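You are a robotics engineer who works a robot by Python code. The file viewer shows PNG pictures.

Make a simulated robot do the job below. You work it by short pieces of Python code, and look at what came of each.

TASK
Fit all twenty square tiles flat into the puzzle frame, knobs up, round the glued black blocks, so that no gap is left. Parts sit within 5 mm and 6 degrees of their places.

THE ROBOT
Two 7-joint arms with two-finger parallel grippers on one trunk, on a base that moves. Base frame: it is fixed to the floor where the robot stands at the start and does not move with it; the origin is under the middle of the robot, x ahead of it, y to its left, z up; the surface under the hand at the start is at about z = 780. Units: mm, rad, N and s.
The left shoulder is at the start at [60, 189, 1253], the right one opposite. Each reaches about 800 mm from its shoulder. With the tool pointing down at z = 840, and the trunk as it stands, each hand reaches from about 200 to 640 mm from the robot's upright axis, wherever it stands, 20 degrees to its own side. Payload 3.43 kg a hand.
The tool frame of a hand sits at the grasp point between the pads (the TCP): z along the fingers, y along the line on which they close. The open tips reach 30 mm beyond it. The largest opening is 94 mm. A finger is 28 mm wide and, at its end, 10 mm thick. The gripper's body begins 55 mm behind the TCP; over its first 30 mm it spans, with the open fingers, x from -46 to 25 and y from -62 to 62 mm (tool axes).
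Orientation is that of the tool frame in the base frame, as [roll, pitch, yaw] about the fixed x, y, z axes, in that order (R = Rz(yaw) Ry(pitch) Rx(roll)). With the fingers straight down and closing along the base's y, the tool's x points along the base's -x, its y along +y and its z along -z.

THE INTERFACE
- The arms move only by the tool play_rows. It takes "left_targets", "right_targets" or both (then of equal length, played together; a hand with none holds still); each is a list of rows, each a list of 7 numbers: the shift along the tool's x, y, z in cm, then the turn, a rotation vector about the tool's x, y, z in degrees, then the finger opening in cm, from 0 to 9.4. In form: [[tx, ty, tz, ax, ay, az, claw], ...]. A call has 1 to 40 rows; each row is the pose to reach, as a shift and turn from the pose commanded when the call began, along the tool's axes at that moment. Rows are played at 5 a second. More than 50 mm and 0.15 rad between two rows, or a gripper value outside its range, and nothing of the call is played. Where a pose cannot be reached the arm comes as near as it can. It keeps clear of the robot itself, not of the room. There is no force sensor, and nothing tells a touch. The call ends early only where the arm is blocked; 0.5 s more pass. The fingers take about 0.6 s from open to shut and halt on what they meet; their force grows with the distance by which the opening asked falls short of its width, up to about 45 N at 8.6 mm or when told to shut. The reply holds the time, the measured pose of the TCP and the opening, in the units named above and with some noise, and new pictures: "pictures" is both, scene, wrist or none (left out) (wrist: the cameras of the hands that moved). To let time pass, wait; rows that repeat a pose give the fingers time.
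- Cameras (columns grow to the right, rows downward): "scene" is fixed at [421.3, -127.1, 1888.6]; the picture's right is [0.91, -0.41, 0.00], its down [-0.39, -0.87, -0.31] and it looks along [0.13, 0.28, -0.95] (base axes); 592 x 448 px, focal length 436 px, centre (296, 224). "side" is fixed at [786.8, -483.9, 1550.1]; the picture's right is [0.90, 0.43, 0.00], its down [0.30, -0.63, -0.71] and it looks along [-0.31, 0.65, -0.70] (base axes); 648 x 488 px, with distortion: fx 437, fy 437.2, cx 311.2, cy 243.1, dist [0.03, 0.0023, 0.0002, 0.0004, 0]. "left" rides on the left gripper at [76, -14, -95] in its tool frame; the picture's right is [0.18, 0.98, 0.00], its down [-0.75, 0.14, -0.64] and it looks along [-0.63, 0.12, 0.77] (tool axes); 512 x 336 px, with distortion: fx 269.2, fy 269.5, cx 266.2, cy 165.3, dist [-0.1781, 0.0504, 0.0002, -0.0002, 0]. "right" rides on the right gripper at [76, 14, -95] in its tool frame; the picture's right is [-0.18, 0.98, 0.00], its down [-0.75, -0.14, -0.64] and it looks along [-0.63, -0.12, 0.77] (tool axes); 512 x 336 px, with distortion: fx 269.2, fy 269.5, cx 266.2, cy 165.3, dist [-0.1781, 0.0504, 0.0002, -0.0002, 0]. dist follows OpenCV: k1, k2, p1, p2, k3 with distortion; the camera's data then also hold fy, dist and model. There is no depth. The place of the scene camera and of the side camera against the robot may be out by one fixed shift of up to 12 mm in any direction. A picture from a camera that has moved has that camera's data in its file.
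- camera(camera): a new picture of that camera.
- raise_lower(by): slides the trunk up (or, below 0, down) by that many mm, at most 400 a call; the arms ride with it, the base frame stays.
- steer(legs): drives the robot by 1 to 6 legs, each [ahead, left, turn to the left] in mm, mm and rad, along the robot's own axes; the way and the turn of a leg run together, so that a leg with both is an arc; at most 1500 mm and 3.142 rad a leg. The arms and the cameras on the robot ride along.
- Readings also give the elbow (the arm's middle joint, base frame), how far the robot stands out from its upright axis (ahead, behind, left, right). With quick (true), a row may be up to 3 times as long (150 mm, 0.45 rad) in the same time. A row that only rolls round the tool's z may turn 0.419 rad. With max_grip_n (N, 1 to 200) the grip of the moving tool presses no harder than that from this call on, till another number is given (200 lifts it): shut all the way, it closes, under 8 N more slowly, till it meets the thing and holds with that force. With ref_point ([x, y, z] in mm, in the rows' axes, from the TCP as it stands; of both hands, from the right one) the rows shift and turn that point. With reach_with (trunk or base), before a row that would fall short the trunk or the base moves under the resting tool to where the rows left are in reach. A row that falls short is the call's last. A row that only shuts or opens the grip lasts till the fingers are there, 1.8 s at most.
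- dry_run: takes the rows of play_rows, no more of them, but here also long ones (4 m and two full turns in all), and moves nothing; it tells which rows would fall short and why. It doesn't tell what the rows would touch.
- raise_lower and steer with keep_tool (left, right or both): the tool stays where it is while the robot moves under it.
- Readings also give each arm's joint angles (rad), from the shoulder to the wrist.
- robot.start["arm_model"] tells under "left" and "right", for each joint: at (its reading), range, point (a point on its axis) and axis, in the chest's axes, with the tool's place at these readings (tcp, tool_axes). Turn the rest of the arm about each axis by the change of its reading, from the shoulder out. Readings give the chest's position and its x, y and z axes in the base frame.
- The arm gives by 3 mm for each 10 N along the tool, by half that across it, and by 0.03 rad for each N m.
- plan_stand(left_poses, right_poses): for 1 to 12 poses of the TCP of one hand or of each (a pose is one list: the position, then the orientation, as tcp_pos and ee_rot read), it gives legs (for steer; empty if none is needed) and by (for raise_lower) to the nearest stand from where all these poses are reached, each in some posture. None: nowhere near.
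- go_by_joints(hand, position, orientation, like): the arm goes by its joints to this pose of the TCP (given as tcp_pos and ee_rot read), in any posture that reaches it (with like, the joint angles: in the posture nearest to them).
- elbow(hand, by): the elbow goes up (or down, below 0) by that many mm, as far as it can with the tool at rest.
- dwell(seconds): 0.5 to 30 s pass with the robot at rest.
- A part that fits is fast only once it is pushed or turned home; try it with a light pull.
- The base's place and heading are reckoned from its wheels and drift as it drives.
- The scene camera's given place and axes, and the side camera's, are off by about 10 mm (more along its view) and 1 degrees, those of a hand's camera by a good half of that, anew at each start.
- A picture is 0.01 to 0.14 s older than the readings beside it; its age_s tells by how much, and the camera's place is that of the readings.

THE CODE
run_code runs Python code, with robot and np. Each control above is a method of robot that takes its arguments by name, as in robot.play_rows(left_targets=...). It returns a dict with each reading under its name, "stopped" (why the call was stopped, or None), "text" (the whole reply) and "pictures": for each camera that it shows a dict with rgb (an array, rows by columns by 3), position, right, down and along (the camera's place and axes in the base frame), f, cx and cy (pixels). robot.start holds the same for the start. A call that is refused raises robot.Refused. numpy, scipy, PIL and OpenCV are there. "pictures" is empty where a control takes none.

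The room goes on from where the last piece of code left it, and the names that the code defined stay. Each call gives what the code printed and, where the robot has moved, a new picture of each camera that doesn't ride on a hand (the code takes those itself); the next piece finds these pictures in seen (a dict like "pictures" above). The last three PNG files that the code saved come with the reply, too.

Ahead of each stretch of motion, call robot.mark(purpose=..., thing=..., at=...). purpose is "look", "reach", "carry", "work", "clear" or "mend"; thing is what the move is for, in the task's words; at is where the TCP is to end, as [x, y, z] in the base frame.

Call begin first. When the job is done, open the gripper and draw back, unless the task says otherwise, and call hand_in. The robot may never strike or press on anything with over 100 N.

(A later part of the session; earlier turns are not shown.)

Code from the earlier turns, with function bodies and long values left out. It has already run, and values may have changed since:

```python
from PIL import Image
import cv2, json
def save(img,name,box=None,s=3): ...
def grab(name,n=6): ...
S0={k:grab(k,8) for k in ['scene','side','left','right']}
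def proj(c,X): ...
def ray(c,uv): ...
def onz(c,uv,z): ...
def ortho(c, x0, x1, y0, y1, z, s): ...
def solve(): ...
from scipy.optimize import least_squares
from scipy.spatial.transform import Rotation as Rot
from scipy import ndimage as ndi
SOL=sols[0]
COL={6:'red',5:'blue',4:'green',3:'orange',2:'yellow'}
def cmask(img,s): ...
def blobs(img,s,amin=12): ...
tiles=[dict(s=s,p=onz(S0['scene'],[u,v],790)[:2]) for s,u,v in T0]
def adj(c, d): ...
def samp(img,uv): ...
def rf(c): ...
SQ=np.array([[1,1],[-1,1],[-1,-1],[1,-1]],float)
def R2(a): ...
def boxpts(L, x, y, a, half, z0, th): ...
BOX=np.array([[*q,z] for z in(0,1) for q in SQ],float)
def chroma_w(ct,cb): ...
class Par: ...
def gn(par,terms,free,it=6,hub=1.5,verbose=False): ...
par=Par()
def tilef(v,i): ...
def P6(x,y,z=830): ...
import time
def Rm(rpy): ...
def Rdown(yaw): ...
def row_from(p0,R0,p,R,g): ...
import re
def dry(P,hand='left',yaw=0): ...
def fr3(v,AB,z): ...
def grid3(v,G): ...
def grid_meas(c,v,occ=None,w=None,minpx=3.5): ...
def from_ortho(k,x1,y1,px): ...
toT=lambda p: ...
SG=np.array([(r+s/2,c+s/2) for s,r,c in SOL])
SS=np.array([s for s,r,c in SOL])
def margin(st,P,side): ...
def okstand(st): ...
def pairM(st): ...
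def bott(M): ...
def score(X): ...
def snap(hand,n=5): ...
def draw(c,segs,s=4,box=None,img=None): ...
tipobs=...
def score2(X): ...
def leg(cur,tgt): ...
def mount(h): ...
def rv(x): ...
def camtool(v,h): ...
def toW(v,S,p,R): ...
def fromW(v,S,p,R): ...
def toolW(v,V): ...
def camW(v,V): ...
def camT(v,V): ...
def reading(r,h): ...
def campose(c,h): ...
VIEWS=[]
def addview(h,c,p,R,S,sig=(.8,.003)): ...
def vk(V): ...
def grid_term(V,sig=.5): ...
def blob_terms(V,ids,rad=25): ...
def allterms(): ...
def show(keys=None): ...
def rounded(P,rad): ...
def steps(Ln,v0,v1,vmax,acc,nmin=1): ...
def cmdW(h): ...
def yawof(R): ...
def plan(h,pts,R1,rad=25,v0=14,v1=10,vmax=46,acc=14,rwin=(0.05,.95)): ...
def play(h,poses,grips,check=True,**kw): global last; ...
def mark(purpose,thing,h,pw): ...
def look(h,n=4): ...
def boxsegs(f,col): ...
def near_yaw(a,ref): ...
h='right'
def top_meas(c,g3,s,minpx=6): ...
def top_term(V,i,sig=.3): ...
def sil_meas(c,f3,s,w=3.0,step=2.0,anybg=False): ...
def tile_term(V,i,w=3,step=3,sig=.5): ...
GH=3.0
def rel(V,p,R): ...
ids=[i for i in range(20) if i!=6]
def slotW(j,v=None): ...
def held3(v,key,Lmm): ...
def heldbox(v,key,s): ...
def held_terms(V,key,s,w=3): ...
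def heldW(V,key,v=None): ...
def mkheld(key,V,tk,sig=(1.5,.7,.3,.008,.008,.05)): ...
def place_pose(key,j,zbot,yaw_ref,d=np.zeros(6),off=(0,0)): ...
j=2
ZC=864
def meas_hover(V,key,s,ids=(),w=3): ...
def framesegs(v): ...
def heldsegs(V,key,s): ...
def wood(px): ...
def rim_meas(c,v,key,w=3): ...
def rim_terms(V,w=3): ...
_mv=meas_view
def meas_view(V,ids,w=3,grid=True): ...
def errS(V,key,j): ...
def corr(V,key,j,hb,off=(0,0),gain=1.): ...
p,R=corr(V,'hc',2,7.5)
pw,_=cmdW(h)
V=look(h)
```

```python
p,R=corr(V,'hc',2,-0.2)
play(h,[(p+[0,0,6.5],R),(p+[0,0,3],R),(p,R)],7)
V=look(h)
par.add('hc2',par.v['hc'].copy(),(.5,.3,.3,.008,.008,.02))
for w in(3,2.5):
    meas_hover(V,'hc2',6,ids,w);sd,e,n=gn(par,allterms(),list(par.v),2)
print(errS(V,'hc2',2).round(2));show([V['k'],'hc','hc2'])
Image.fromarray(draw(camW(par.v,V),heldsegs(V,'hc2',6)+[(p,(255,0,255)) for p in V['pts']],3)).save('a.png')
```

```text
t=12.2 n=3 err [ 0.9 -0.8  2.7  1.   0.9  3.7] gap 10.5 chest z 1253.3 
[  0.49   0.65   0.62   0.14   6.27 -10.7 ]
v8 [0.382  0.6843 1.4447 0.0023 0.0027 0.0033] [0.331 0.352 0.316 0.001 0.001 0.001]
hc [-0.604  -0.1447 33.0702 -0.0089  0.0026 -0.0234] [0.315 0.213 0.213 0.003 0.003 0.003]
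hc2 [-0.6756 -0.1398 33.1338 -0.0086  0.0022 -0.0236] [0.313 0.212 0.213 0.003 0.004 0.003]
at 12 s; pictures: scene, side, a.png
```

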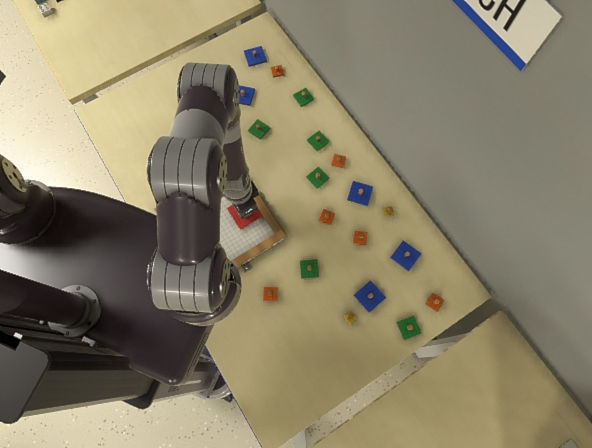

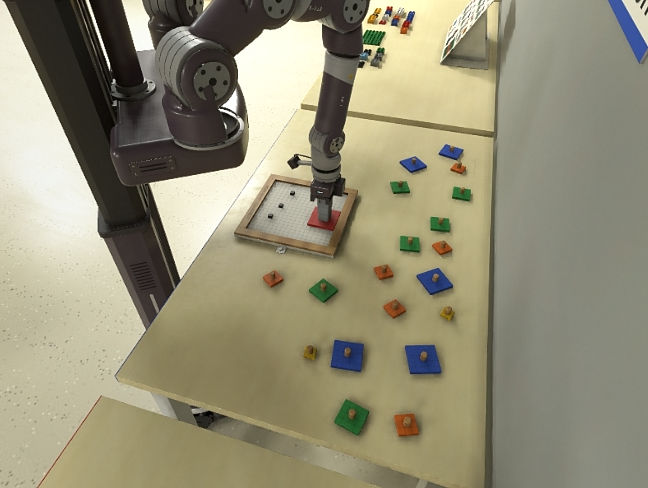

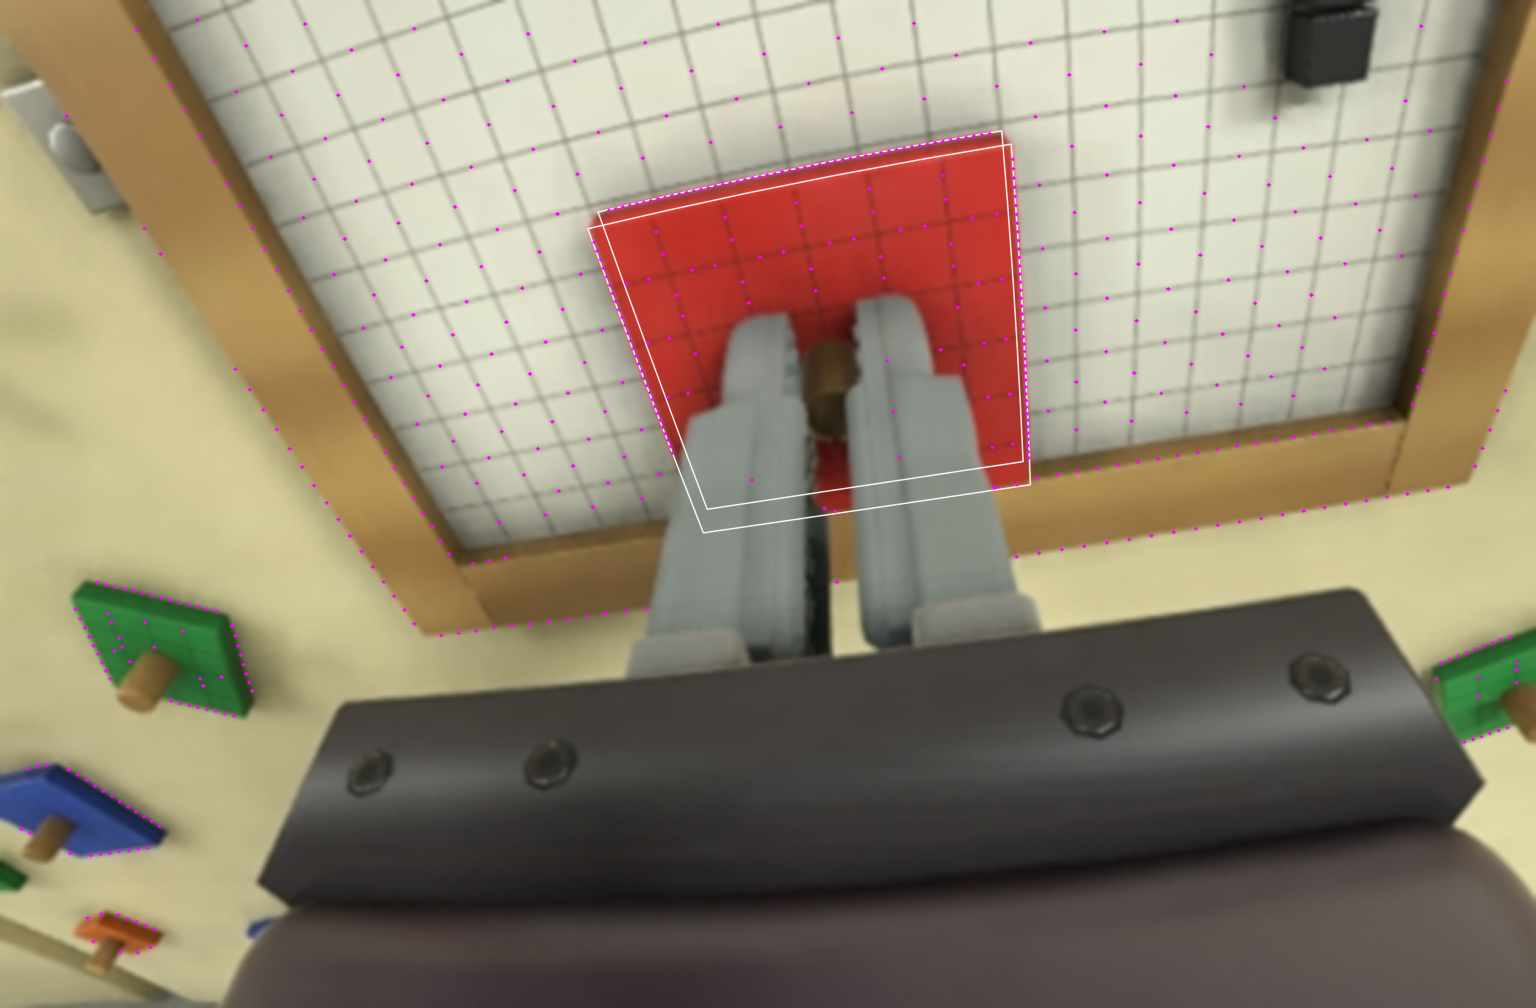

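```python
import datetime;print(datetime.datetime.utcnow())
ONT={i:i for i in range(20) if i!=6}   # tiles still on the table -> index of their present pose
PLACED={}
def local(free,extra=(),it=3):
    fs=set(free);return gn(par,[t for t in allterms() if fs&set(t[0])]+list(extra),free,it)
def placed_terms(V,w=2.5):
    T=[];P=[];c=camW(par.v,V);eb='eb'+V['h']
    for j,key in PLACED.items():
        s=SS[j]
        def g(v,key=key):
            x,y,a=v[key];return lambda G:np.c_[(G*12)@R2(a).T+[x,y],np.full(len(G),v['zf'][0]+v['th'][0])]
        M=top_meas(c,g(par.v),s)
        if M and 'occ' in V:
            k=~V['occ'](M['m']);M={a:b[k] for a,b in M.items()}
        if M and len(M['G']): T.append((vk(V)+[key,'zf','th'],lambda v,M=M,g=g:((proj(camW(v,V),g(v)(M['G']))-M['m'])*M['n']).sum(1)/.35));P.append(M['m'])
    return T,P
def occ_fn(V,key,s):
    c=camT(par.v,V);B=BOX.copy();B[:,:2]*=1+2.5/(6*s);pts=[proj(c,heldbox(par.v,key,s)(B))] if key else []
    g=V['grip']/2
    for sg in(1,-1): pts.append(proj(c,[[x,sg*y,z] for x in(-17,17) for y,z in((g-1,31),(g+12,31),(g-1,-35),(g+22,-35),(g+20,8))]))
    m=np.zeros((336,512),np.uint8)
    for p in pts: cv2.fillConvexPoly(m,cv2.convexHull(np.round(p).astype(np.int32)),1)
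    return lambda uv:m[np.clip(np.round(uv[:,1]).astype(int),0,335),np.clip(np.round(uv[:,0]).astype(int),0,511)]>0
def grid_term(V,sig=.4):
    M=grid_meas(camW(par.v,V),par.v)
    if M is None: return None
    k=np.ones(len(M['G']),bool)
    if 'occ' in V: k&=~V['occ'](M['m'])
    for j in V.get('placed',()):
        k&=~(np.abs(M['G']-SG[j]).max(1)<SS[j]/2+.3)
    M={a:b[k] for a,b in M.items()}
    if k.sum()<2: return None
    return (vk(V)+['fr','zf'],lambda v:((proj(camW(v,V),grid3(v,M['G']))-M['m'])*M['n']).sum(1)/sig),M
def measure(V,key=None,s=None,w=2.5):
    V['occ']=occ_fn(V,key,s);V['placed']=list(PLACED);meas_view(V,list(ONT.values()),w);T,P=placed_terms(V);V['terms']+=T;V['pts']+=P
    if key: T,P=held_terms(V,key,s,w);V['terms']+=T;V['pts']+=P
def seen_keys(V,pre): return sorted({k for t in V['terms'] for k in t[0] if re.match(pre,k)})
def picture(V,key=None,s=None,name='a.png',sc=2):
    segs=[(p,(255,0,255)) for p in V['pts']]+(heldsegs(V,key,s) if key else [])
    Image.fromarray(draw(camW(par.v,V),segs,sc)).save(name)
NAME=lambda s:f'the {COL[s]} square tile'
HOV=26;ZC=864;OPEN=22
def grasp_z(): return par.v['zt'][0]+par.v['th'][0]+GH+30
def release_at(V,key,j):
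    c,a,nz=heldW(V,key);c=c-nz*par.v['th'][0];k=f'p{len(par.v)}';par.add(k,[c[0],c[1],near_yaw(a,par.v['fr'][2])],[.4,.4,.01]);PLACED[j]=k
def pickyaw(i): return near_yaw(par.v[f't{ONT[i]}'][2],par.v['fr'][2])
def release(h,s):
    pw,Rw=cmdW(h);mark('clear',NAME(s),h,pw+[0,0,30]);play(h,[(pw,Rw)],OPEN,check=False)
def approach(h,i,via=()):
    k=f't{ONT[i]}';x,y,a=par.v[k];pw,Rw=cmdW(h);zh=grasp_z()+HOV;s=tiles[i]['s']
    mark('reach',NAME(s),h,[x,y,grasp_z()])
    pts=[[pw[0],pw[1],ZC+6]]+[[*q,ZC+6] for q in via]+[[x,y,ZC+6],[x,y,zh]]
    P=plan(h,pts,Rdown(pickyaw(i)),rad=[(22,45)]+[80]*len(via)+[(45,22)],v0=12,v1=6,rwin=(.15,.88))
    play(h,P,OPEN);return see_tile(h,i)
def see_tile(h,i):
    V=look(h);k=f't{ONT[i]}';s=tiles[i]['s'];old=par.v[k].copy();c=camW(par.v,V);z=par.v['zt'][0]+5
    # is a tile of this colour where it is expected?
    B=blobs(c['rgb'],s,150);uv=proj(c,np.r_[old[:2],z])
    d=min([np.linalg.norm(b[0]-uv) for b in B]+[999])
    if d>22: picture(dict(V,pts=[uv[None]]));raise RuntimeError(f'tile not where expected {d}')
    tiles.append(dict(s=s));n=len(tiles)-1;par.add(f't{n}',old,[1.5,1.5,.05]);ONT[i]=n;k=f't{n}'
    for w in(5,3,2.5):
        measure(V,w=w);sd,e,nn=local([V['k']]+seen_keys(V,r't\d'),it=2)
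    npts=sum(len(t[1](par.v)) for t in V['terms'] if k in t[0])
    print('tile',i,'shift',(par.v[k]-old).round(2),'d',par.v[V['k']][:3].round(2),'pts',npts,'e',round(e,2))
    if npts<25 or np.linalg.norm(par.v[k][:2]-old[:2])>4: picture(V);raise RuntimeError('poor tile fit')
    return V
p,R=corr(V,'hc2',2,0.3,off=(.3,0),gain=.7)
mark('carry',NAME(6),h,p);pw,Rw=cmdW(h)
release_at(V,'hc2',2)
mark('clear',NAME(6),h,pw+[0,0,30]);play(h,[(p,R),(p,R)],[7,OPEN])
V=look(h);
for w in(3,2.5): measure(V,w=w);local([V['k'],PLACED[2]])
def perr(j):
    v=par.v;q=v[PLACED[j]];return np.r_[R2(v['fr'][2]).T@(q[:2]-slotW(j)[:2]),np.degrees(near_yaw(q[2],v['fr'][2])-v['fr'][2])].round(2)
print(perr(2));picture(V,name='b.png')
V=approach(h,8);picture(V)
```

```text
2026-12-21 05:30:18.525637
t=12.9 n=2 err [ 0.4 -2.   3.7  0.4 -0.8 -1.6] gap 21.7 chest z 1253.2 
Traceback (most recent call last):
  File "code27", line 74, in <module>
    for w in(3,2.5): measure(V,w=w);local([V['k'],PLACED[2]])
                     ~~~~~~~^^^^^^^
  File "code27", line 36, in measure
    V['occ']=occ_fn(V,key,s);V['placed']=list(PLACED);meas_view(V,list(ONT.values()),w);T,P=placed_terms(V);V['terms']+=T;V['pts']+=P
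             ~~~~~~^^^^^^^^^
  File "code27", line 19, in occ_fn
    c=camT(par.v,V);B=BOX.copy();B[:,:2]*=1+2.5/(6*s);pts=[proj(c,heldbox(par.v,key,s)(B))] if key else []
                                                 ~^~
TypeError: unsupported operand type(s) for *: 'int' and 'NoneType'
at 13 s; pictures: scene, side
```

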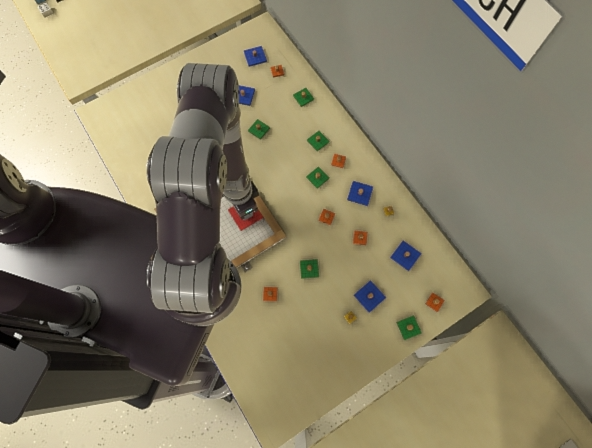

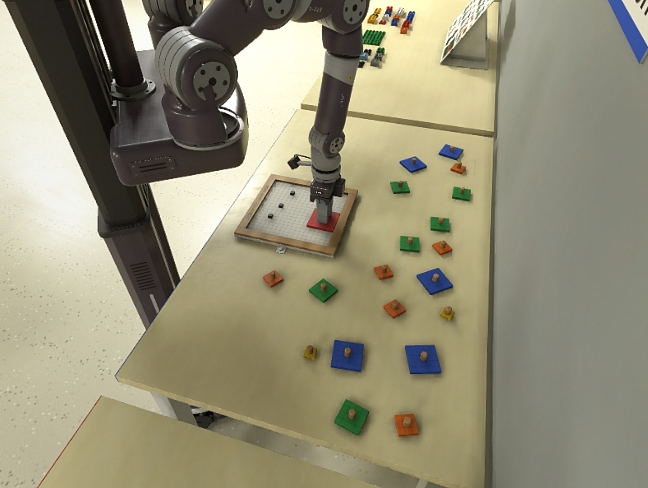

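```python
def occ_fn(V,key,s):
    c=camT(par.v,V);pts=[]
    if key: B=BOX.copy();B[:,:2]*=1+2.5/(6*s);pts=[proj(c,heldbox(par.v,key,s)(B))]
    g=V['grip']/2
    for sg in(1,-1): pts.append(proj(c,[[x,sg*y,z] for x in(-17,17) for y,z in((g-1,31),(g+12,31),(g-1,-35),(g+22,-35),(g+20,8))]))
    m=np.zeros((336,512),np.uint8)
    for p in pts: cv2.fillConvexPoly(m,cv2.convexHull(np.round(p).astype(np.int32)),1)
    return lambda uv:m[np.clip(np.round(uv[:,1]).astype(int),0,335),np.clip(np.round(uv[:,0]).astype(int),0,511)]>0
for w in(3,2.5): measure(V,w=w);local([V['k'],PLACED[2]])
def perr(j):
    v=par.v;q=v[PLACED[j]];return np.r_[R2(v['fr'][2]).T@(q[:2]-slotW(j)[:2]),np.degrees(near_yaw(q[2],v['fr'][2])-v['fr'][2])].round(2)
print(perr(2),par.v[V['k']]);picture(V,name='b.png')
V=approach(h,8);picture(V)
```

```text
[ 0.41  0.74 -0.4 ] [ 0.50115081  0.6283867   0.83713544 -0.00096304  0.00187798 -0.00289399]
t=15.5 n=10 err [ 0.1 -2.6  1.2  2.1  1.1  3.1] gap 21.7 chest z 1253.7 
tile 8 shift [ 0.04 -0.18 -0.  ] d [-0.06 -0.53 -1.64] pts 82 e 0.35
at 16 s; pictures: scene, side, b.png, a.png
```

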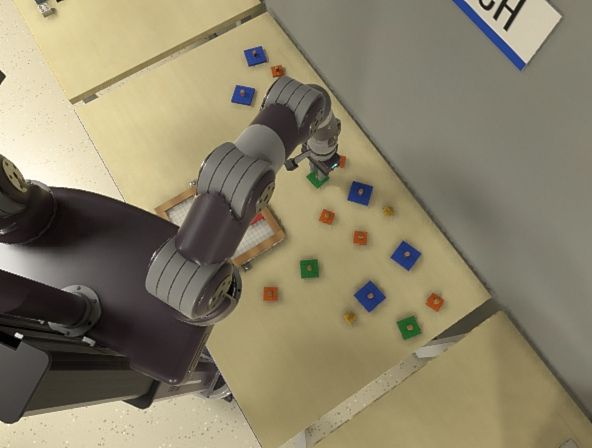

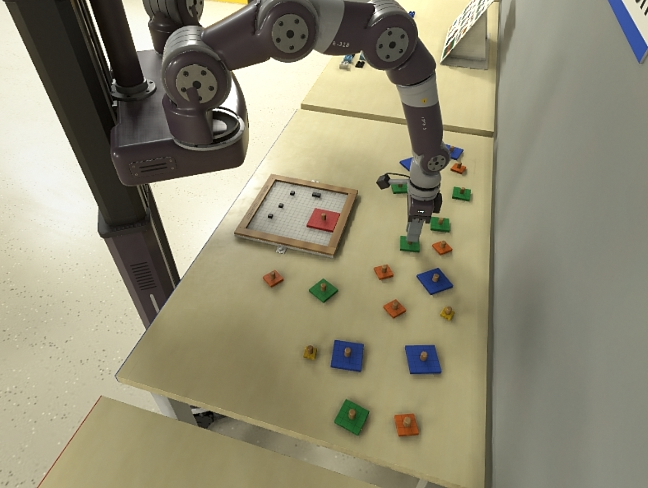

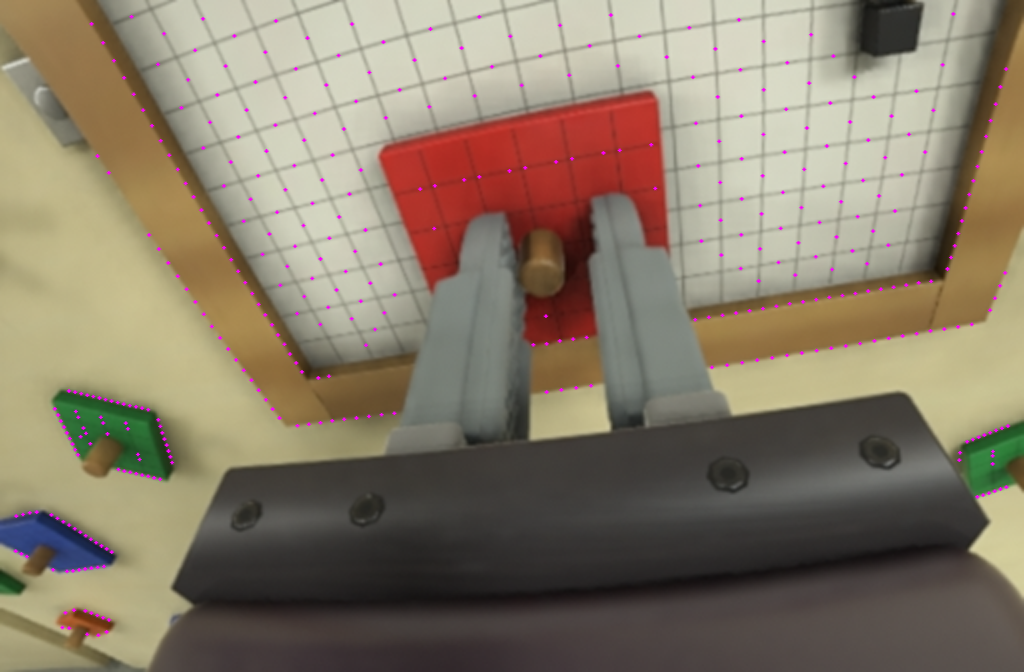

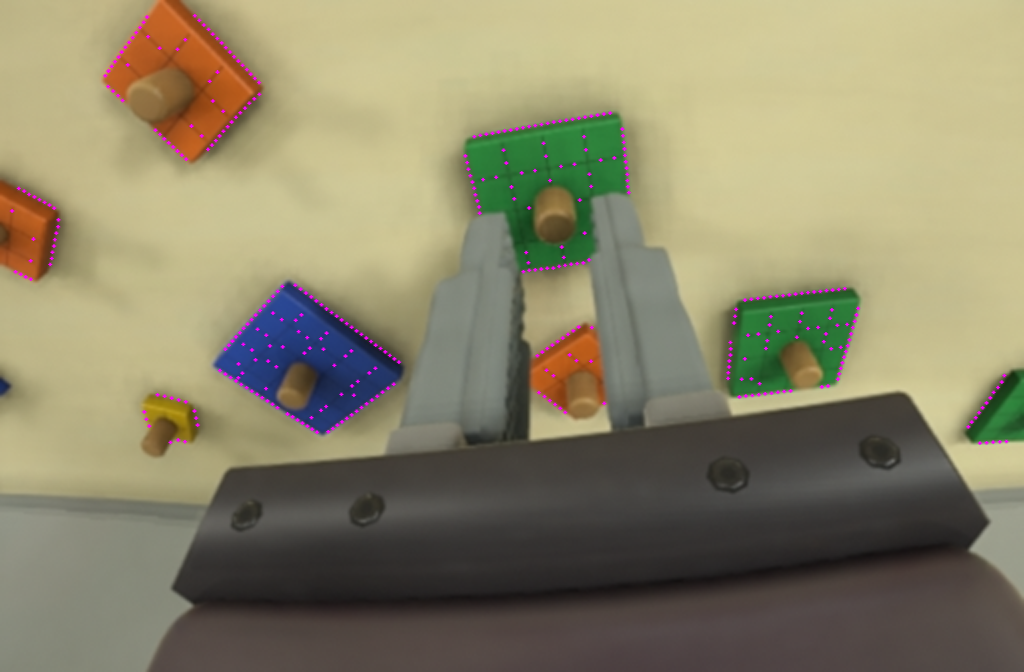

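```python
Vr=VIEWS[-2];k=PLACED[2];c=camW(par.v,Vr);z=par.v['zf'][0]+par.v['th'][0]
for uv in [(381,157),(657,101)]: print(R2(par.v['fr'][2]).T@(onz(c,np.array(uv)/2-.5,z)-slotW(2))[:2])
def placedf(v,j): 
    x,y,a=v[PLACED[j]];return lambda L:boxpts(L,x,y,a,(SS[j]*12-v['gap'][0])/2,v['zf'][0],v['th'][0])
s4=grab('side',6)
im1=draw(c,boxsegs(placedf(par.v,2),(255,255,255)),5,(180,30,360,200))
im0=draw(camW(par.v,VIEWS[-3]),boxsegs(placedf(par.v,2),(255,255,255)),5,(180,30,360,200))
Image.fromarray(np.hstack([im0,im1])).save('a.png')
Image.fromarray(draw(adj(s4,par.v['side']),boxsegs(placedf(par.v,2),(255,255,255)),12,(290,190,360,250))).save('b.png')
```

```text
[-34.66074834 -38.05915441]
[-34.08963943  31.32287385]
at 16 s; pictures: a.png, b.png
```

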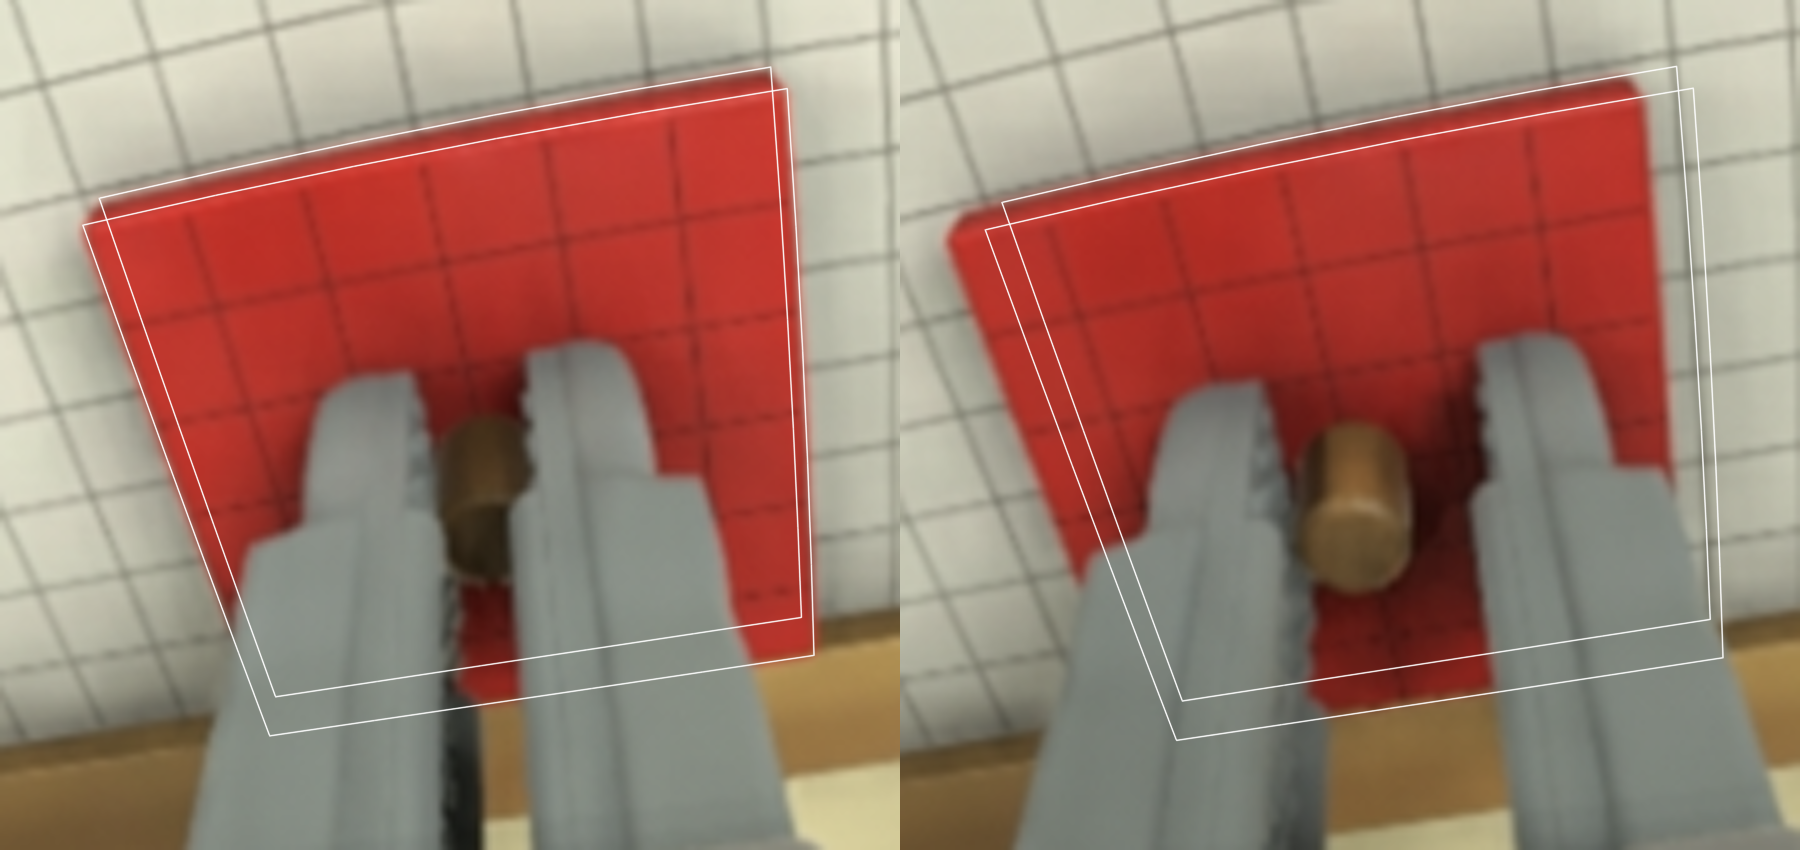

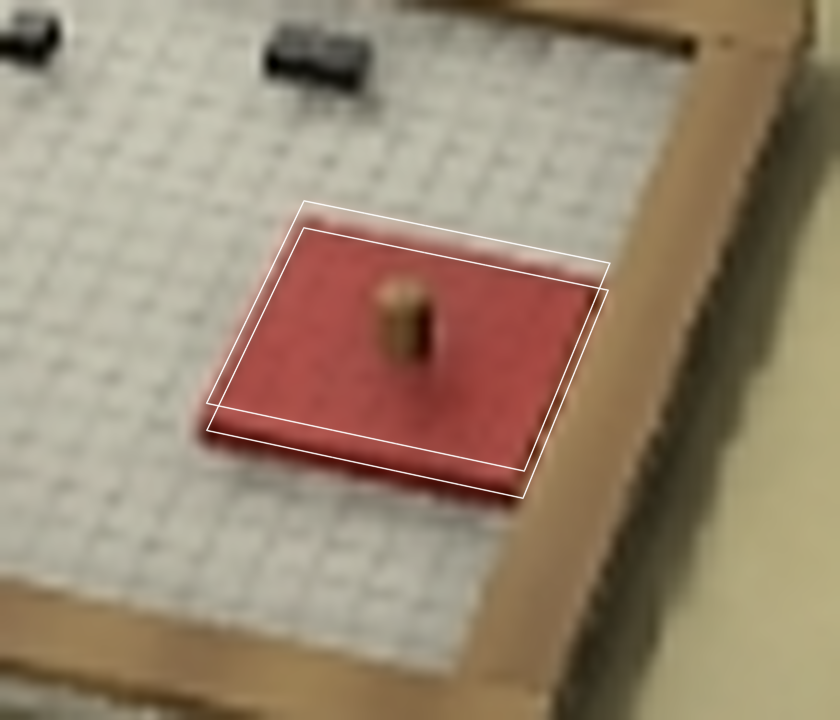

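```python
print([ (V['k'],V.get('grip')) for V in VIEWS])
def crop(V,cx,cy,r=14,s=16):
    return cv2.resize(np.ascontiguousarray(V['c']['rgb'][cy-r:cy+r,cx-r:cx+r]),None,fx=s,fy=s,interpolation=cv2.INTER_CUBIC)
spots=[(2,188,120),(3,244,110),(6,261,107),(2,366,91),(3,305,99),(6,287,102)]
ims=[crop(VIEWS[k],x,y) for k,x,y in spots]
Image.fromarray(np.vstack([np.hstack(ims[:3]),np.hstack(ims[3:])])).save('a.png')
```

```text
[('v0', None), ('v1', None), ('v2', None), ('v3', 29.6), ('v4', 29.6), ('v5', 10.5), ('v6', 10.5), ('v7', 10.5), ('v8', 10.5), ('v9', 21.7), ('v10', 21.7)]
at 16 s; pictures: a.png
```

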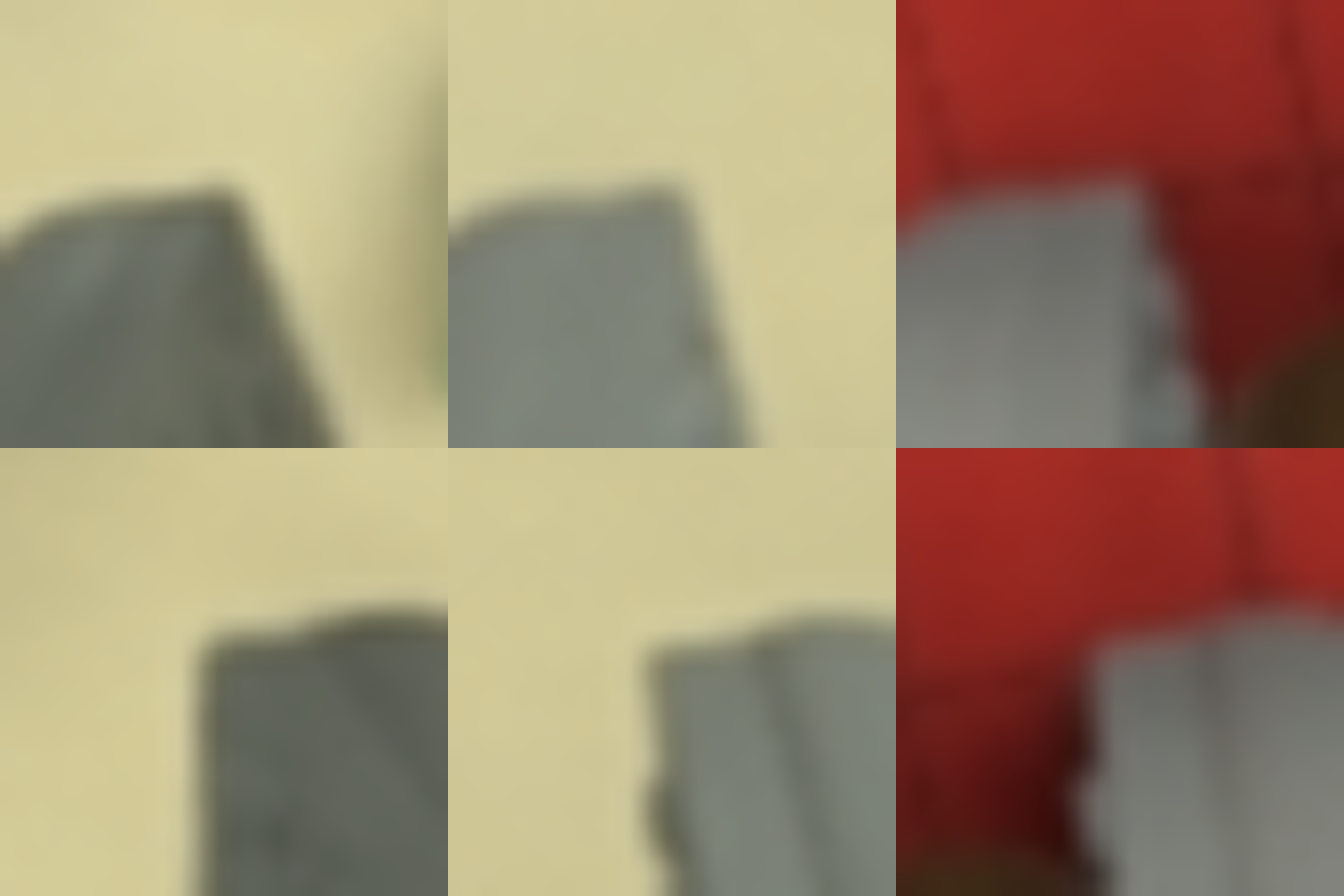

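```python
pxs=[(240,186),(689-448,183),(1146-896,172),(200,640-448),(645-448,655-448),(1090-896,640-448)]
gs=[94.2,29.6,10.5]*2;c=camT(par.v,VIEWS[6])
for sg,sl in((-1,slice(0,3)),(1,slice(3,6))):
    m=np.array([np.array(p)/16-.5+[x-14,y-14] for p,(k,x,y) in zip(pxs[sl],spots[sl])])
    f=lambda q:(proj(c,[[q[0],sg*g/2+q[1],q[2]] for g in gs[sl]])-m).ravel()
    o=least_squares(f,[13,0,30]);print(o.x.round(2),o.fun.round(2))
print(par.v['hc2'])
```

```text
[11.86 -0.9  33.2 ] [-0.08 -0.31  0.06 -0.22  0.01  0.52]
[11.96  0.71 33.22] [-0.01 -0.12 -0.06 -0.31  0.08  0.43]
[-0.67558253 -0.13983341 33.13382965 -0.00858636  0.00215078 -0.02362301]
at 16 s; pictures: none, as the robot has not moved
```

```python
par.add('fy',.8,.5);par.add('fw',11.9,1.)
tipt=[]
for sg,sl in((-1,slice(0,3)),(1,slice(3,6))):
    m=np.array([np.array(p)/16-.5+[x-14,y-14] for p,(k,x,y) in zip(pxs[sl],spots[sl])])
    tipt.append((['right','fw','fy'],lambda v,sg=sg,m=m,g=np.array(gs[sl]):(proj(camT(v,VIEWS[0]),np.c_[np.full(3,v['fw'][0]),sg*(g/2+v['fy'][0]),np.full(3,30.)])-m).ravel()/.25))
for hh in tipobs:
    for (sx,sy),px in tipobs[hh]:
        if hh=='left' or sx<0: tipt.append(([hh,'fw','fy'],lambda v,hh=hh,sx=sx,sy=sy,m=np.array(px)/4-.5+[80,60]:(proj(camT(v,dict(h=hh,c=S0[hh])),[sx*v['fw'][0],sy*(47.05+v['fy'][0]),30])-m)/(1. if sx>0 else 3)))
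for k in('hc','hc2'): par.pr[k][1][:3]=5
par.pr['zt']=(np.array([780.]),np.array([10.]))
k=PLACED[2];par.v[k][:2]+=R2(.147)@[0,-4.1];par.pr[k]=(par.v[k].copy(),np.array([3,3,.05]))
def placed_fit(V): 
    for w in(3,2.5): measure(V,w=w);local([V['k']]+seen_keys(V,r'p\d'))
sv=dict(ONT);ONT[8]=8;placed_fit(Vr);ONT.update(sv);print(perr(2))
t=time.time();gn(par,allterms(),list(par.v),4,hub=5);sd,e,n=gn(par,allterms(),list(par.v),2);print(e,n,time.time()-t);show();print(perr(2))
```

```text
[ 0.37 -4.12 -0.42]
0.30269197037711526 6146 7.927356719970703
scene [  4.7255   0.0325 -13.6691   0.0102  -0.0091   0.0021] [3.045 1.981 1.079 0.002 0.002 0.002]
side [ 2.9976  5.5751 -3.0132 -0.0068 -0.0007 -0.0023] [2.092 1.647 1.221 0.001 0.002 0.002]
left [-1.7055 -2.8171 -3.4734  0.0028 -0.0055 -0.0014] [0.519 0.595 0.936 0.002 0.002 0.002]
right [-4.4702  2.9019 -2.9616  0.0008 -0.0096 -0.0046] [0.248 0.422 0.513 0.001 0.002 0.001]
zt [778.0798] [0.791]
th [7.9253] [0.054]
pitch [11.9999] [0.001]
gap [1.4148] [0.06]
fr [379.6317 299.6964   0.1471] [0.8   0.702 0.002]
zf [786.4713] [0.771]
zr [792.3162] [0.817]
hin [108.7814] [0.192]
hout [130.9151] [0.23]
fw [12.519] [0.468]
S0 [ 0.  0. -0.  0.  0. -0.] [0.01 0.01 0.01 0.   0.   0.  ]
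v0 [ 0.2297 -0.0216 -0.6959  0.0001  0.0011 -0.0001] [0.825 0.751 0.742 0.001 0.002 0.002]
v1 [-0.02    0.2969  0.2184 -0.0001  0.     -0.0002] [0.806 0.754 0.811 0.002 0.002 0.002]
SA [ 4.9043 -9.7753  0.5016 -0.0016  0.0009 -0.0332] [0.814 0.767 0.705 0.001 0.001 0.002]
v2 [-0.2707  0.3122 -0.4597 -0.0014 -0.0008 -0.0003] [0.525 0.511 0.389 0.001 0.001 0.001]
v3 [ 0.5022  0.3245 -1.4723  0.0001 -0.0019 -0.0008] [0.343 0.34  0.326 0.001 0.001 0.001]
ebscene [-0.0003] [0.044]
ebside [0.1402] [0.045]
ebleft [-0.1977] [0.041]
ebright [-0.2327] [0.033]
v4 [ 0.2552  0.1575  0.1735 -0.0004 -0.0036  0.0031] [0.302 0.358 0.292 0.001 0.002 0.001]
v5 [ 0.1138 -0.9581  0.2805 -0.0037 -0.0031 -0.003 ] [0.308 0.36  0.29  0.001 0.001 0.001]
hc [-0.0271 -0.0538 30.0463 -0.0088  0.0019 -0.0229] [0.503 0.067 0.409 0.003 0.003 0.002]
v6 [-1.3294 -0.397   0.3738  0.0006  0.0001 -0.0008] [0.285 0.309 0.286 0.001 0.001 0.001]
v7 [ 0.0369 -0.0911  0.611   0.0019  0.0024  0.0015] [0.285 0.308 0.285 0.001 0.001 0.001]
v8 [0.3624 0.6018 1.4236 0.0024 0.0022 0.0036] [0.286 0.309 0.285 0.001 0.001 0.001]
hc2 [-0.1015 -0.0487 30.1175 -0.0086  0.0016 -0.0231] [0.505 0.07  0.417 0.003 0.004 0.002]
p54 [453.5504 294.366    0.1398] [0.8   0.695 0.003]
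v9 [ 0.4862  0.5314  0.8144 -0.0009  0.0014 -0.0026] [0.286 0.309 0.285 0.001 0.001 0.001]
v10 [-0.1427 -0.509  -1.4237  0.0017 -0.0005  0.0023] [0.314 0.401 0.348 0.001 0.002 0.001]
fy [0.7764] [0.087]
[ 0.34 -4.11 -0.42]
at 16 s; pictures: none, as the robot has not moved
```

```python
SHUT=7;ZC=867
def grasp(h,i,V):
    k=f't{ONT[i]}';s=tiles[i]['s'];x,y,a=par.v[k];pw,Rw=cmdW(h)
    d=par.v[V['k']];p=np.array([x,y,grasp_z()])-d[:3]*[.7,.7,1];R=Rdown(near_yaw(a,yawof(Rw)))
    mark('reach',NAME(s),h,p)
    P=plan(h,[[p[0],p[1],p[2]+14],p],R,rad=8,v0=12,v1=6,rwin=(0,.6))
    play(h,P+[P[-1]],[OPEN]*len(P)+[SHUT])
    return see_grasp(h,k,s,lambda:ONT.pop(i))
def see_grasp(h,k,s,drop,zkey='zt'):
    V=look(h);g=V['grip']
    if not 9<g<12.5: raise RuntimeError(f'grip {g}')
    drop();key=f'h{len(par.v)}';par.v[V['k']][:]=par.v[VIEWS[-2]['k']]*[.7,.7,1,0,0,0]
    p,R=toolW(par.v,V);x,y,a=par.v[k];q=R.T@(np.array([x,y,par.v[zkey][0]+par.v['th'][0]])-p);q[1]=0
    par.add(key,[*q,0,0,yawof(R)-near_yaw(a,yawof(R))],(1.5,.25,1.,.01,.01,.08))
    def flat(v):
        c,a_,nz=heldW(V,key,v);return np.r_[(c[2]-v[zkey][0]-v['th'][0])/.15,nz[:2]/.005]
    for w in(5,3,2.5):
        measure(V,key,s,w);V['terms'].append((vk(V)+[key,zkey,'th'],flat));sd,e,n=local([V['k'],key],it=2)
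    npts=sum(len(t[1](par.v)) for t in V['terms'] if key in t[0])
    print('held',par.v[key].round(3),'sd',sd[key].round(3),'d',par.v[V['k']][:3].round(2),'pts',npts,'e',round(e,2))
    if npts<15: picture(V,key,s);raise RuntimeError('poor held fit')
    return V,key
def room(j):
    """free play of slot j towards +A,-A,+B,-B (mm), from walls, blocks and the measured tiles"""
    s,r,c=SOL[j];lim=np.array([1.5,1.5,1.5,1.5]);real=[False]*4;v=par.v
    cand=[[],[],[],[]]
    for jj in PLACED:
        if jj==j: continue
        s2,r2,c2=SOL[jj];e=perr(jj);th=np.radians(e[2]);lo,hi=max(c,c2),min(c+s,c2+s2)
        if hi>lo:
            Bs=np.array([(c2+s2/2-lo),(c2+s2/2-hi)])*12;dA=e[0]-th*Bs
            if r2+s2==r: cand[0].append(1.5+dA.min())
            if r2==r+s: cand[1].append(1.5-dA.max())
        lo,hi=max(r,r2),min(r+s,r2+s2)
        if hi>lo:
            As=np.array([(r2+s2/2-lo),(r2+s2/2-hi)])*12;dB=e[1]+th*As
            if c2+s2==c: cand[2].append(1.5+dB.min())
            if c2==c+s: cand[3].append(1.5-dB.max())
    return np.array([min(cand[k]+[1.5+.5*bool(cand[k])]) for k in range(4)])
def aim(j):
    L=room(j);return np.clip([(L[0]-L[1])/2,(L[2]-L[3])/2],-.8,.8)
HB=11.5
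def carry(h,key,j,via=(),yaw_ref=None,off=None):
    s=SS[j];off=aim(j) if off is None else off
    p,R=place_pose(key,j,par.v['zf'][0]+HB,par.v['fr'][2] if yaw_ref is None else yaw_ref,off=off);R=Rdown(yawof(R));pw,_=cmdW(h)
    q=par.v[key];c=slotW(j);p[:2]=c[:2]+R2(par.v['fr'][2])@off-(R@q[:3])[:2];p-=BIAS[h]
    mark('carry',NAME(s),h,p-[0,0,HB]);zc=ZC+8
    pts=[[pw[0],pw[1],zc]]+[[*q,zc] for q in via]+[[p[0],p[1],zc],p+[0,0,3]]
    P=plan(h,pts,R,rad=[(24,45)]+[80]*len(via)+[(45,14)],v0=12,v1=9,rwin=(.15,.85))
    play(h,P+[(p,R)],SHUT);return see_hover(h,key,j)
def see_hover(h,key,j,slip=False):
    V=look(h);s=SS[j];par.v[V['k']][:3]=BIAS[h]
    if slip:
        k2=f'h{len(par.v)}';par.add(k2,par.v[key].copy(),(.4,.2,.4,.01,.01,.02));key=k2
    for w in(4,2.5,2.5):
        measure(V,key,s,w);sd,e,n=local([V['k'],key]+seen_keys(V,r'p\d'),it=2)
    hr=np.concatenate([t[1](par.v) for t in V['terms'] if key in t[0]]+[np.zeros(0)])
    V['key']=key
    print('slot',chr(97+j),'err',errS(V,key,j).round(2),'d',par.v[V['k']][:3].round(2),'sd',sd[V['k']][:3].round(2),'held pts',len(hr),'rms',np.sqrt(np.mean(hr**2)).round(2) if len(hr) else None,'room',room(j).round(2))
    return V
BIAS={'right':np.array([0.2,0.1,.6]),'left':np.zeros(3)}
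V=VIEWS[-1];V,key=grasp(h,8,V);picture(V,key,4,'b.png')
V=carry(h,key,1,off=np.zeros(2));picture(V,key,4)
```

```text
t=17.0 n=4 err [ 0.9 -2.1  1.8 -0.8  6.5 -3.7] gap 10.7 chest z 1253.7 
held [ 0.18  -0.112 34.101  0.004 -0.    -0.007] sd [0.1   0.059 0.197 0.005 0.004 0.003] d [ 0.64 -0.63  0.08] pts 82 e 0.42
t=19.6 n=11 err [-0.2 -2.9  0.9 -1.5 -3.2  5. ] gap 10.7 chest z 1252.6 
slot b err [-0.61 -0.61 10.83  0.24 -0.73  7.52] d [-0.26 -0.56 -0.26] sd [0.04 0.04 0.05] held pts 59 rms 0.26 room [1.5 1.5 1.5 2. ]
at 20 s; pictures: scene, side, b.png, a.png
```

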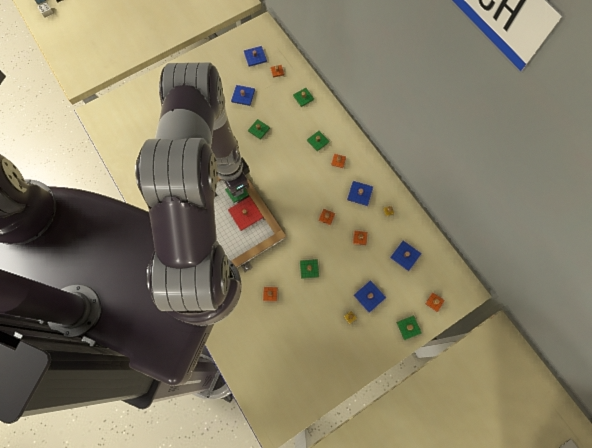

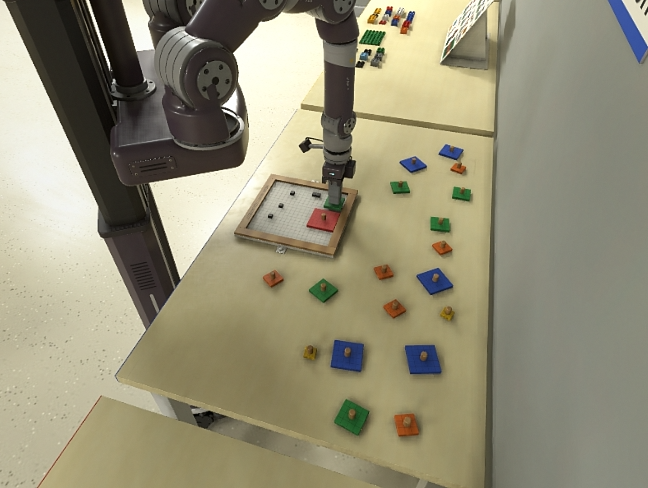

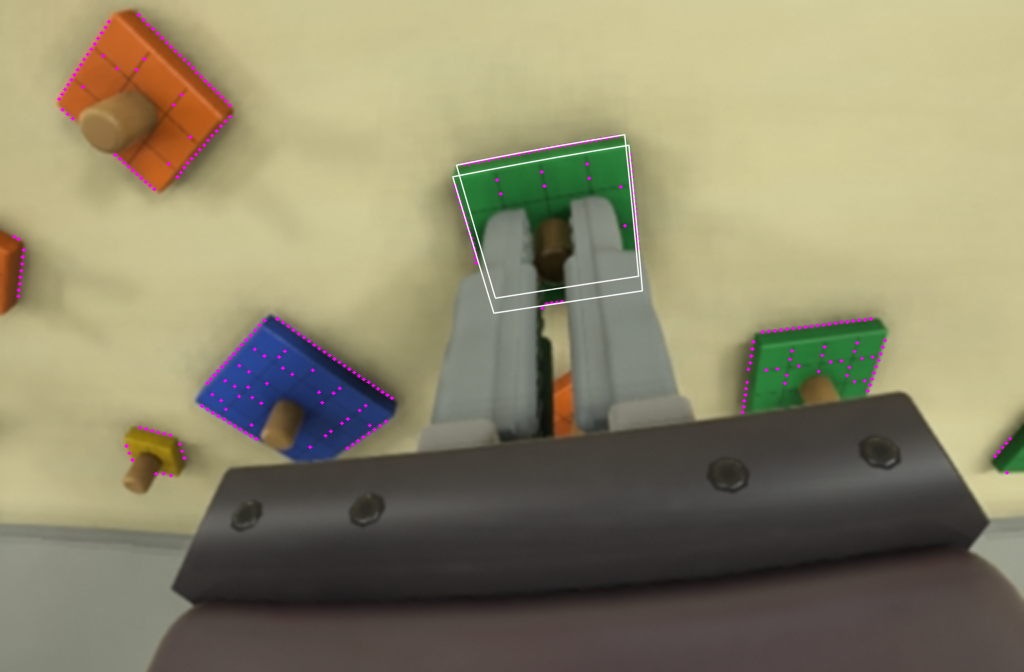

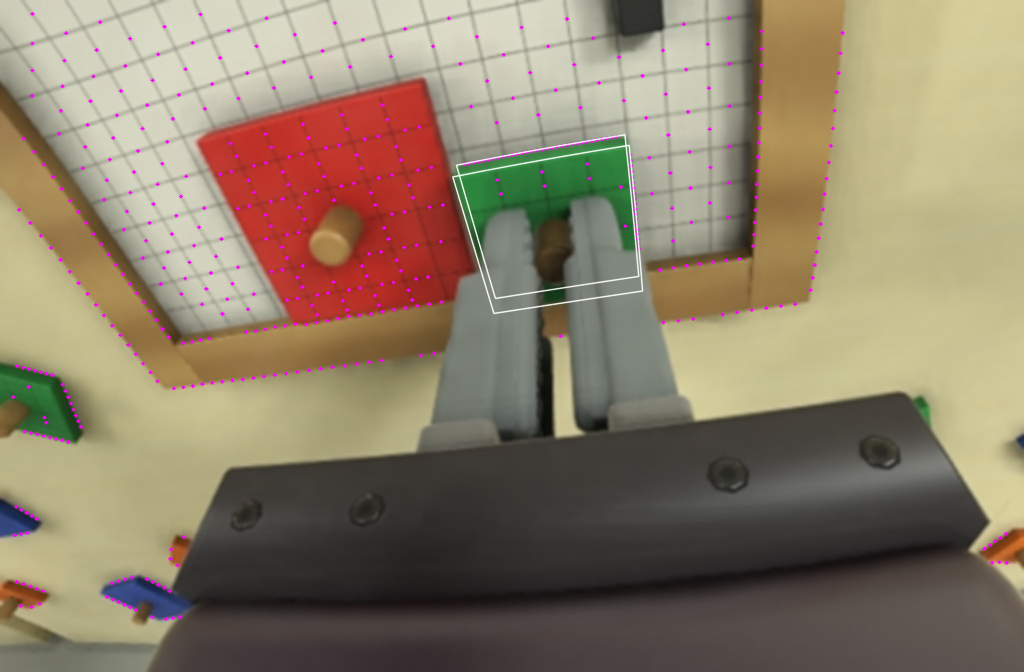

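```python
def lower(h,V,j,off=None,gain=.6,hb=.4):
    key=V['key'];off=aim(j) if off is None else off
    p,R=corr(V,key,j,hb,off,gain);pw,_=cmdW(h);dz=pw[2]-p[2]
    play(h,[(p+[0,0,dz*f],R) for f in((.85,.5,.2,0) if dz>7 else (.5,0))],SHUT,check=False)
    return see_hover(h,key,j,slip=True)
def letgo(h,V,j,off=None,gain=.8):
    key=V['key'];off=aim(j) if off is None else off;e=errS(V,key,j);pw,Rw=cmdW(h)
    if e[2]>2.0: raise RuntimeError('not down')
    p,R=corr(V,key,j,0.0,off,gain);p[2]=min(p[2],pw[2])
    if np.abs(e[:2]-off).max()<.3: p[:2]=pw[:2]
    if abs(e[3])<.3: R=Rw
    release_at(V,key,j);mark('clear',NAME(SS[j]),h,p+[0,0,30])
    if np.linalg.norm(p-pw)>.35 or R is not Rw: play(h,[(p,R),(p,R)],[SHUT,OPEN],check=False)
    else: play(h,[(pw,Rw)],OPEN,check=False)
    return see_placed(h,j)
def placed_sil(V,j,w=4):
    k=PLACED[j];eb='eb'+V['h'];s=SS[j]
    def f(v):
        x,y,a=v[k];return lambda L:boxpts(L,x,y,a,(s*12-v['gap'][0])/2,v['zf'][0],v['th'][0])
    M=sil_meas(camW(par.v,V),f(par.v),s,w=w,step=3,anybg=True)
    if M is None: return
    kk=~V['occ'](M['m']);M={a:b[kk] for a,b in M.items()}
    if kk.sum()<3: return
    V['terms'].append((vk(V)+[k,'zf','th','gap',eb],lambda v:(((proj(camW(v,V),f(v)(M['L']))-M['m'])*M['n']).sum(1)+v[eb][0])/.6));V['pts'].append(M['m'])
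def see_placed(h,j):
    V=look(h);par.v[V['k']][:]=par.v[VIEWS[-2]['k']];k=PLACED[j];par.pr[k][1][:]=[1,1,.02]
    for w in(6,3,2.5):
        measure(V,w=min(w,3));placed_sil(V,j,w);local([V['k']]+seen_keys(V,r'p\d'),it=2)
    hr=np.concatenate([t[1](par.v) for t in V['terms'] if k in t[0]]+[np.zeros(0)])
    print('placed',chr(97+j),perr(j),'pts',len(hr),'rms',np.sqrt(np.mean(hr**2)).round(2) if len(hr) else None)
    return V
V=lower(h,V,1,off=np.array([.2,.1]));picture(V,V['key'],4,'b.png')
if np.abs(errS(V,V['key'],1)[:2]).max()<1.2:
    V=letgo(h,V,1,off=np.array([.2,.1]));picture(V)
```

```text
t=20.7 n=4 err [ 0.6 -2.9  2.4 -4.8 -1.7 -1.4] gap 10.7 chest z 1252.7 
slot b err [ 0.22 -0.12  0.93  0.08  2.34  3.03] d [ 0.08 -0.74 -0.12] sd [0.04 0.03 0.05] held pts 59 rms 0.68 room [1.5 1.5 1.5 2. ]
t=21.4 n=2 err [ 0.4 -1.9  2.6 -6.8 -2.  -1.5] gap 21.8 chest z 1252.7 
placed b [ 0.59 -0.3  -0.13] pts 39 rms 0.71
at 21 s; pictures: scene, side, b.png, a.png
```

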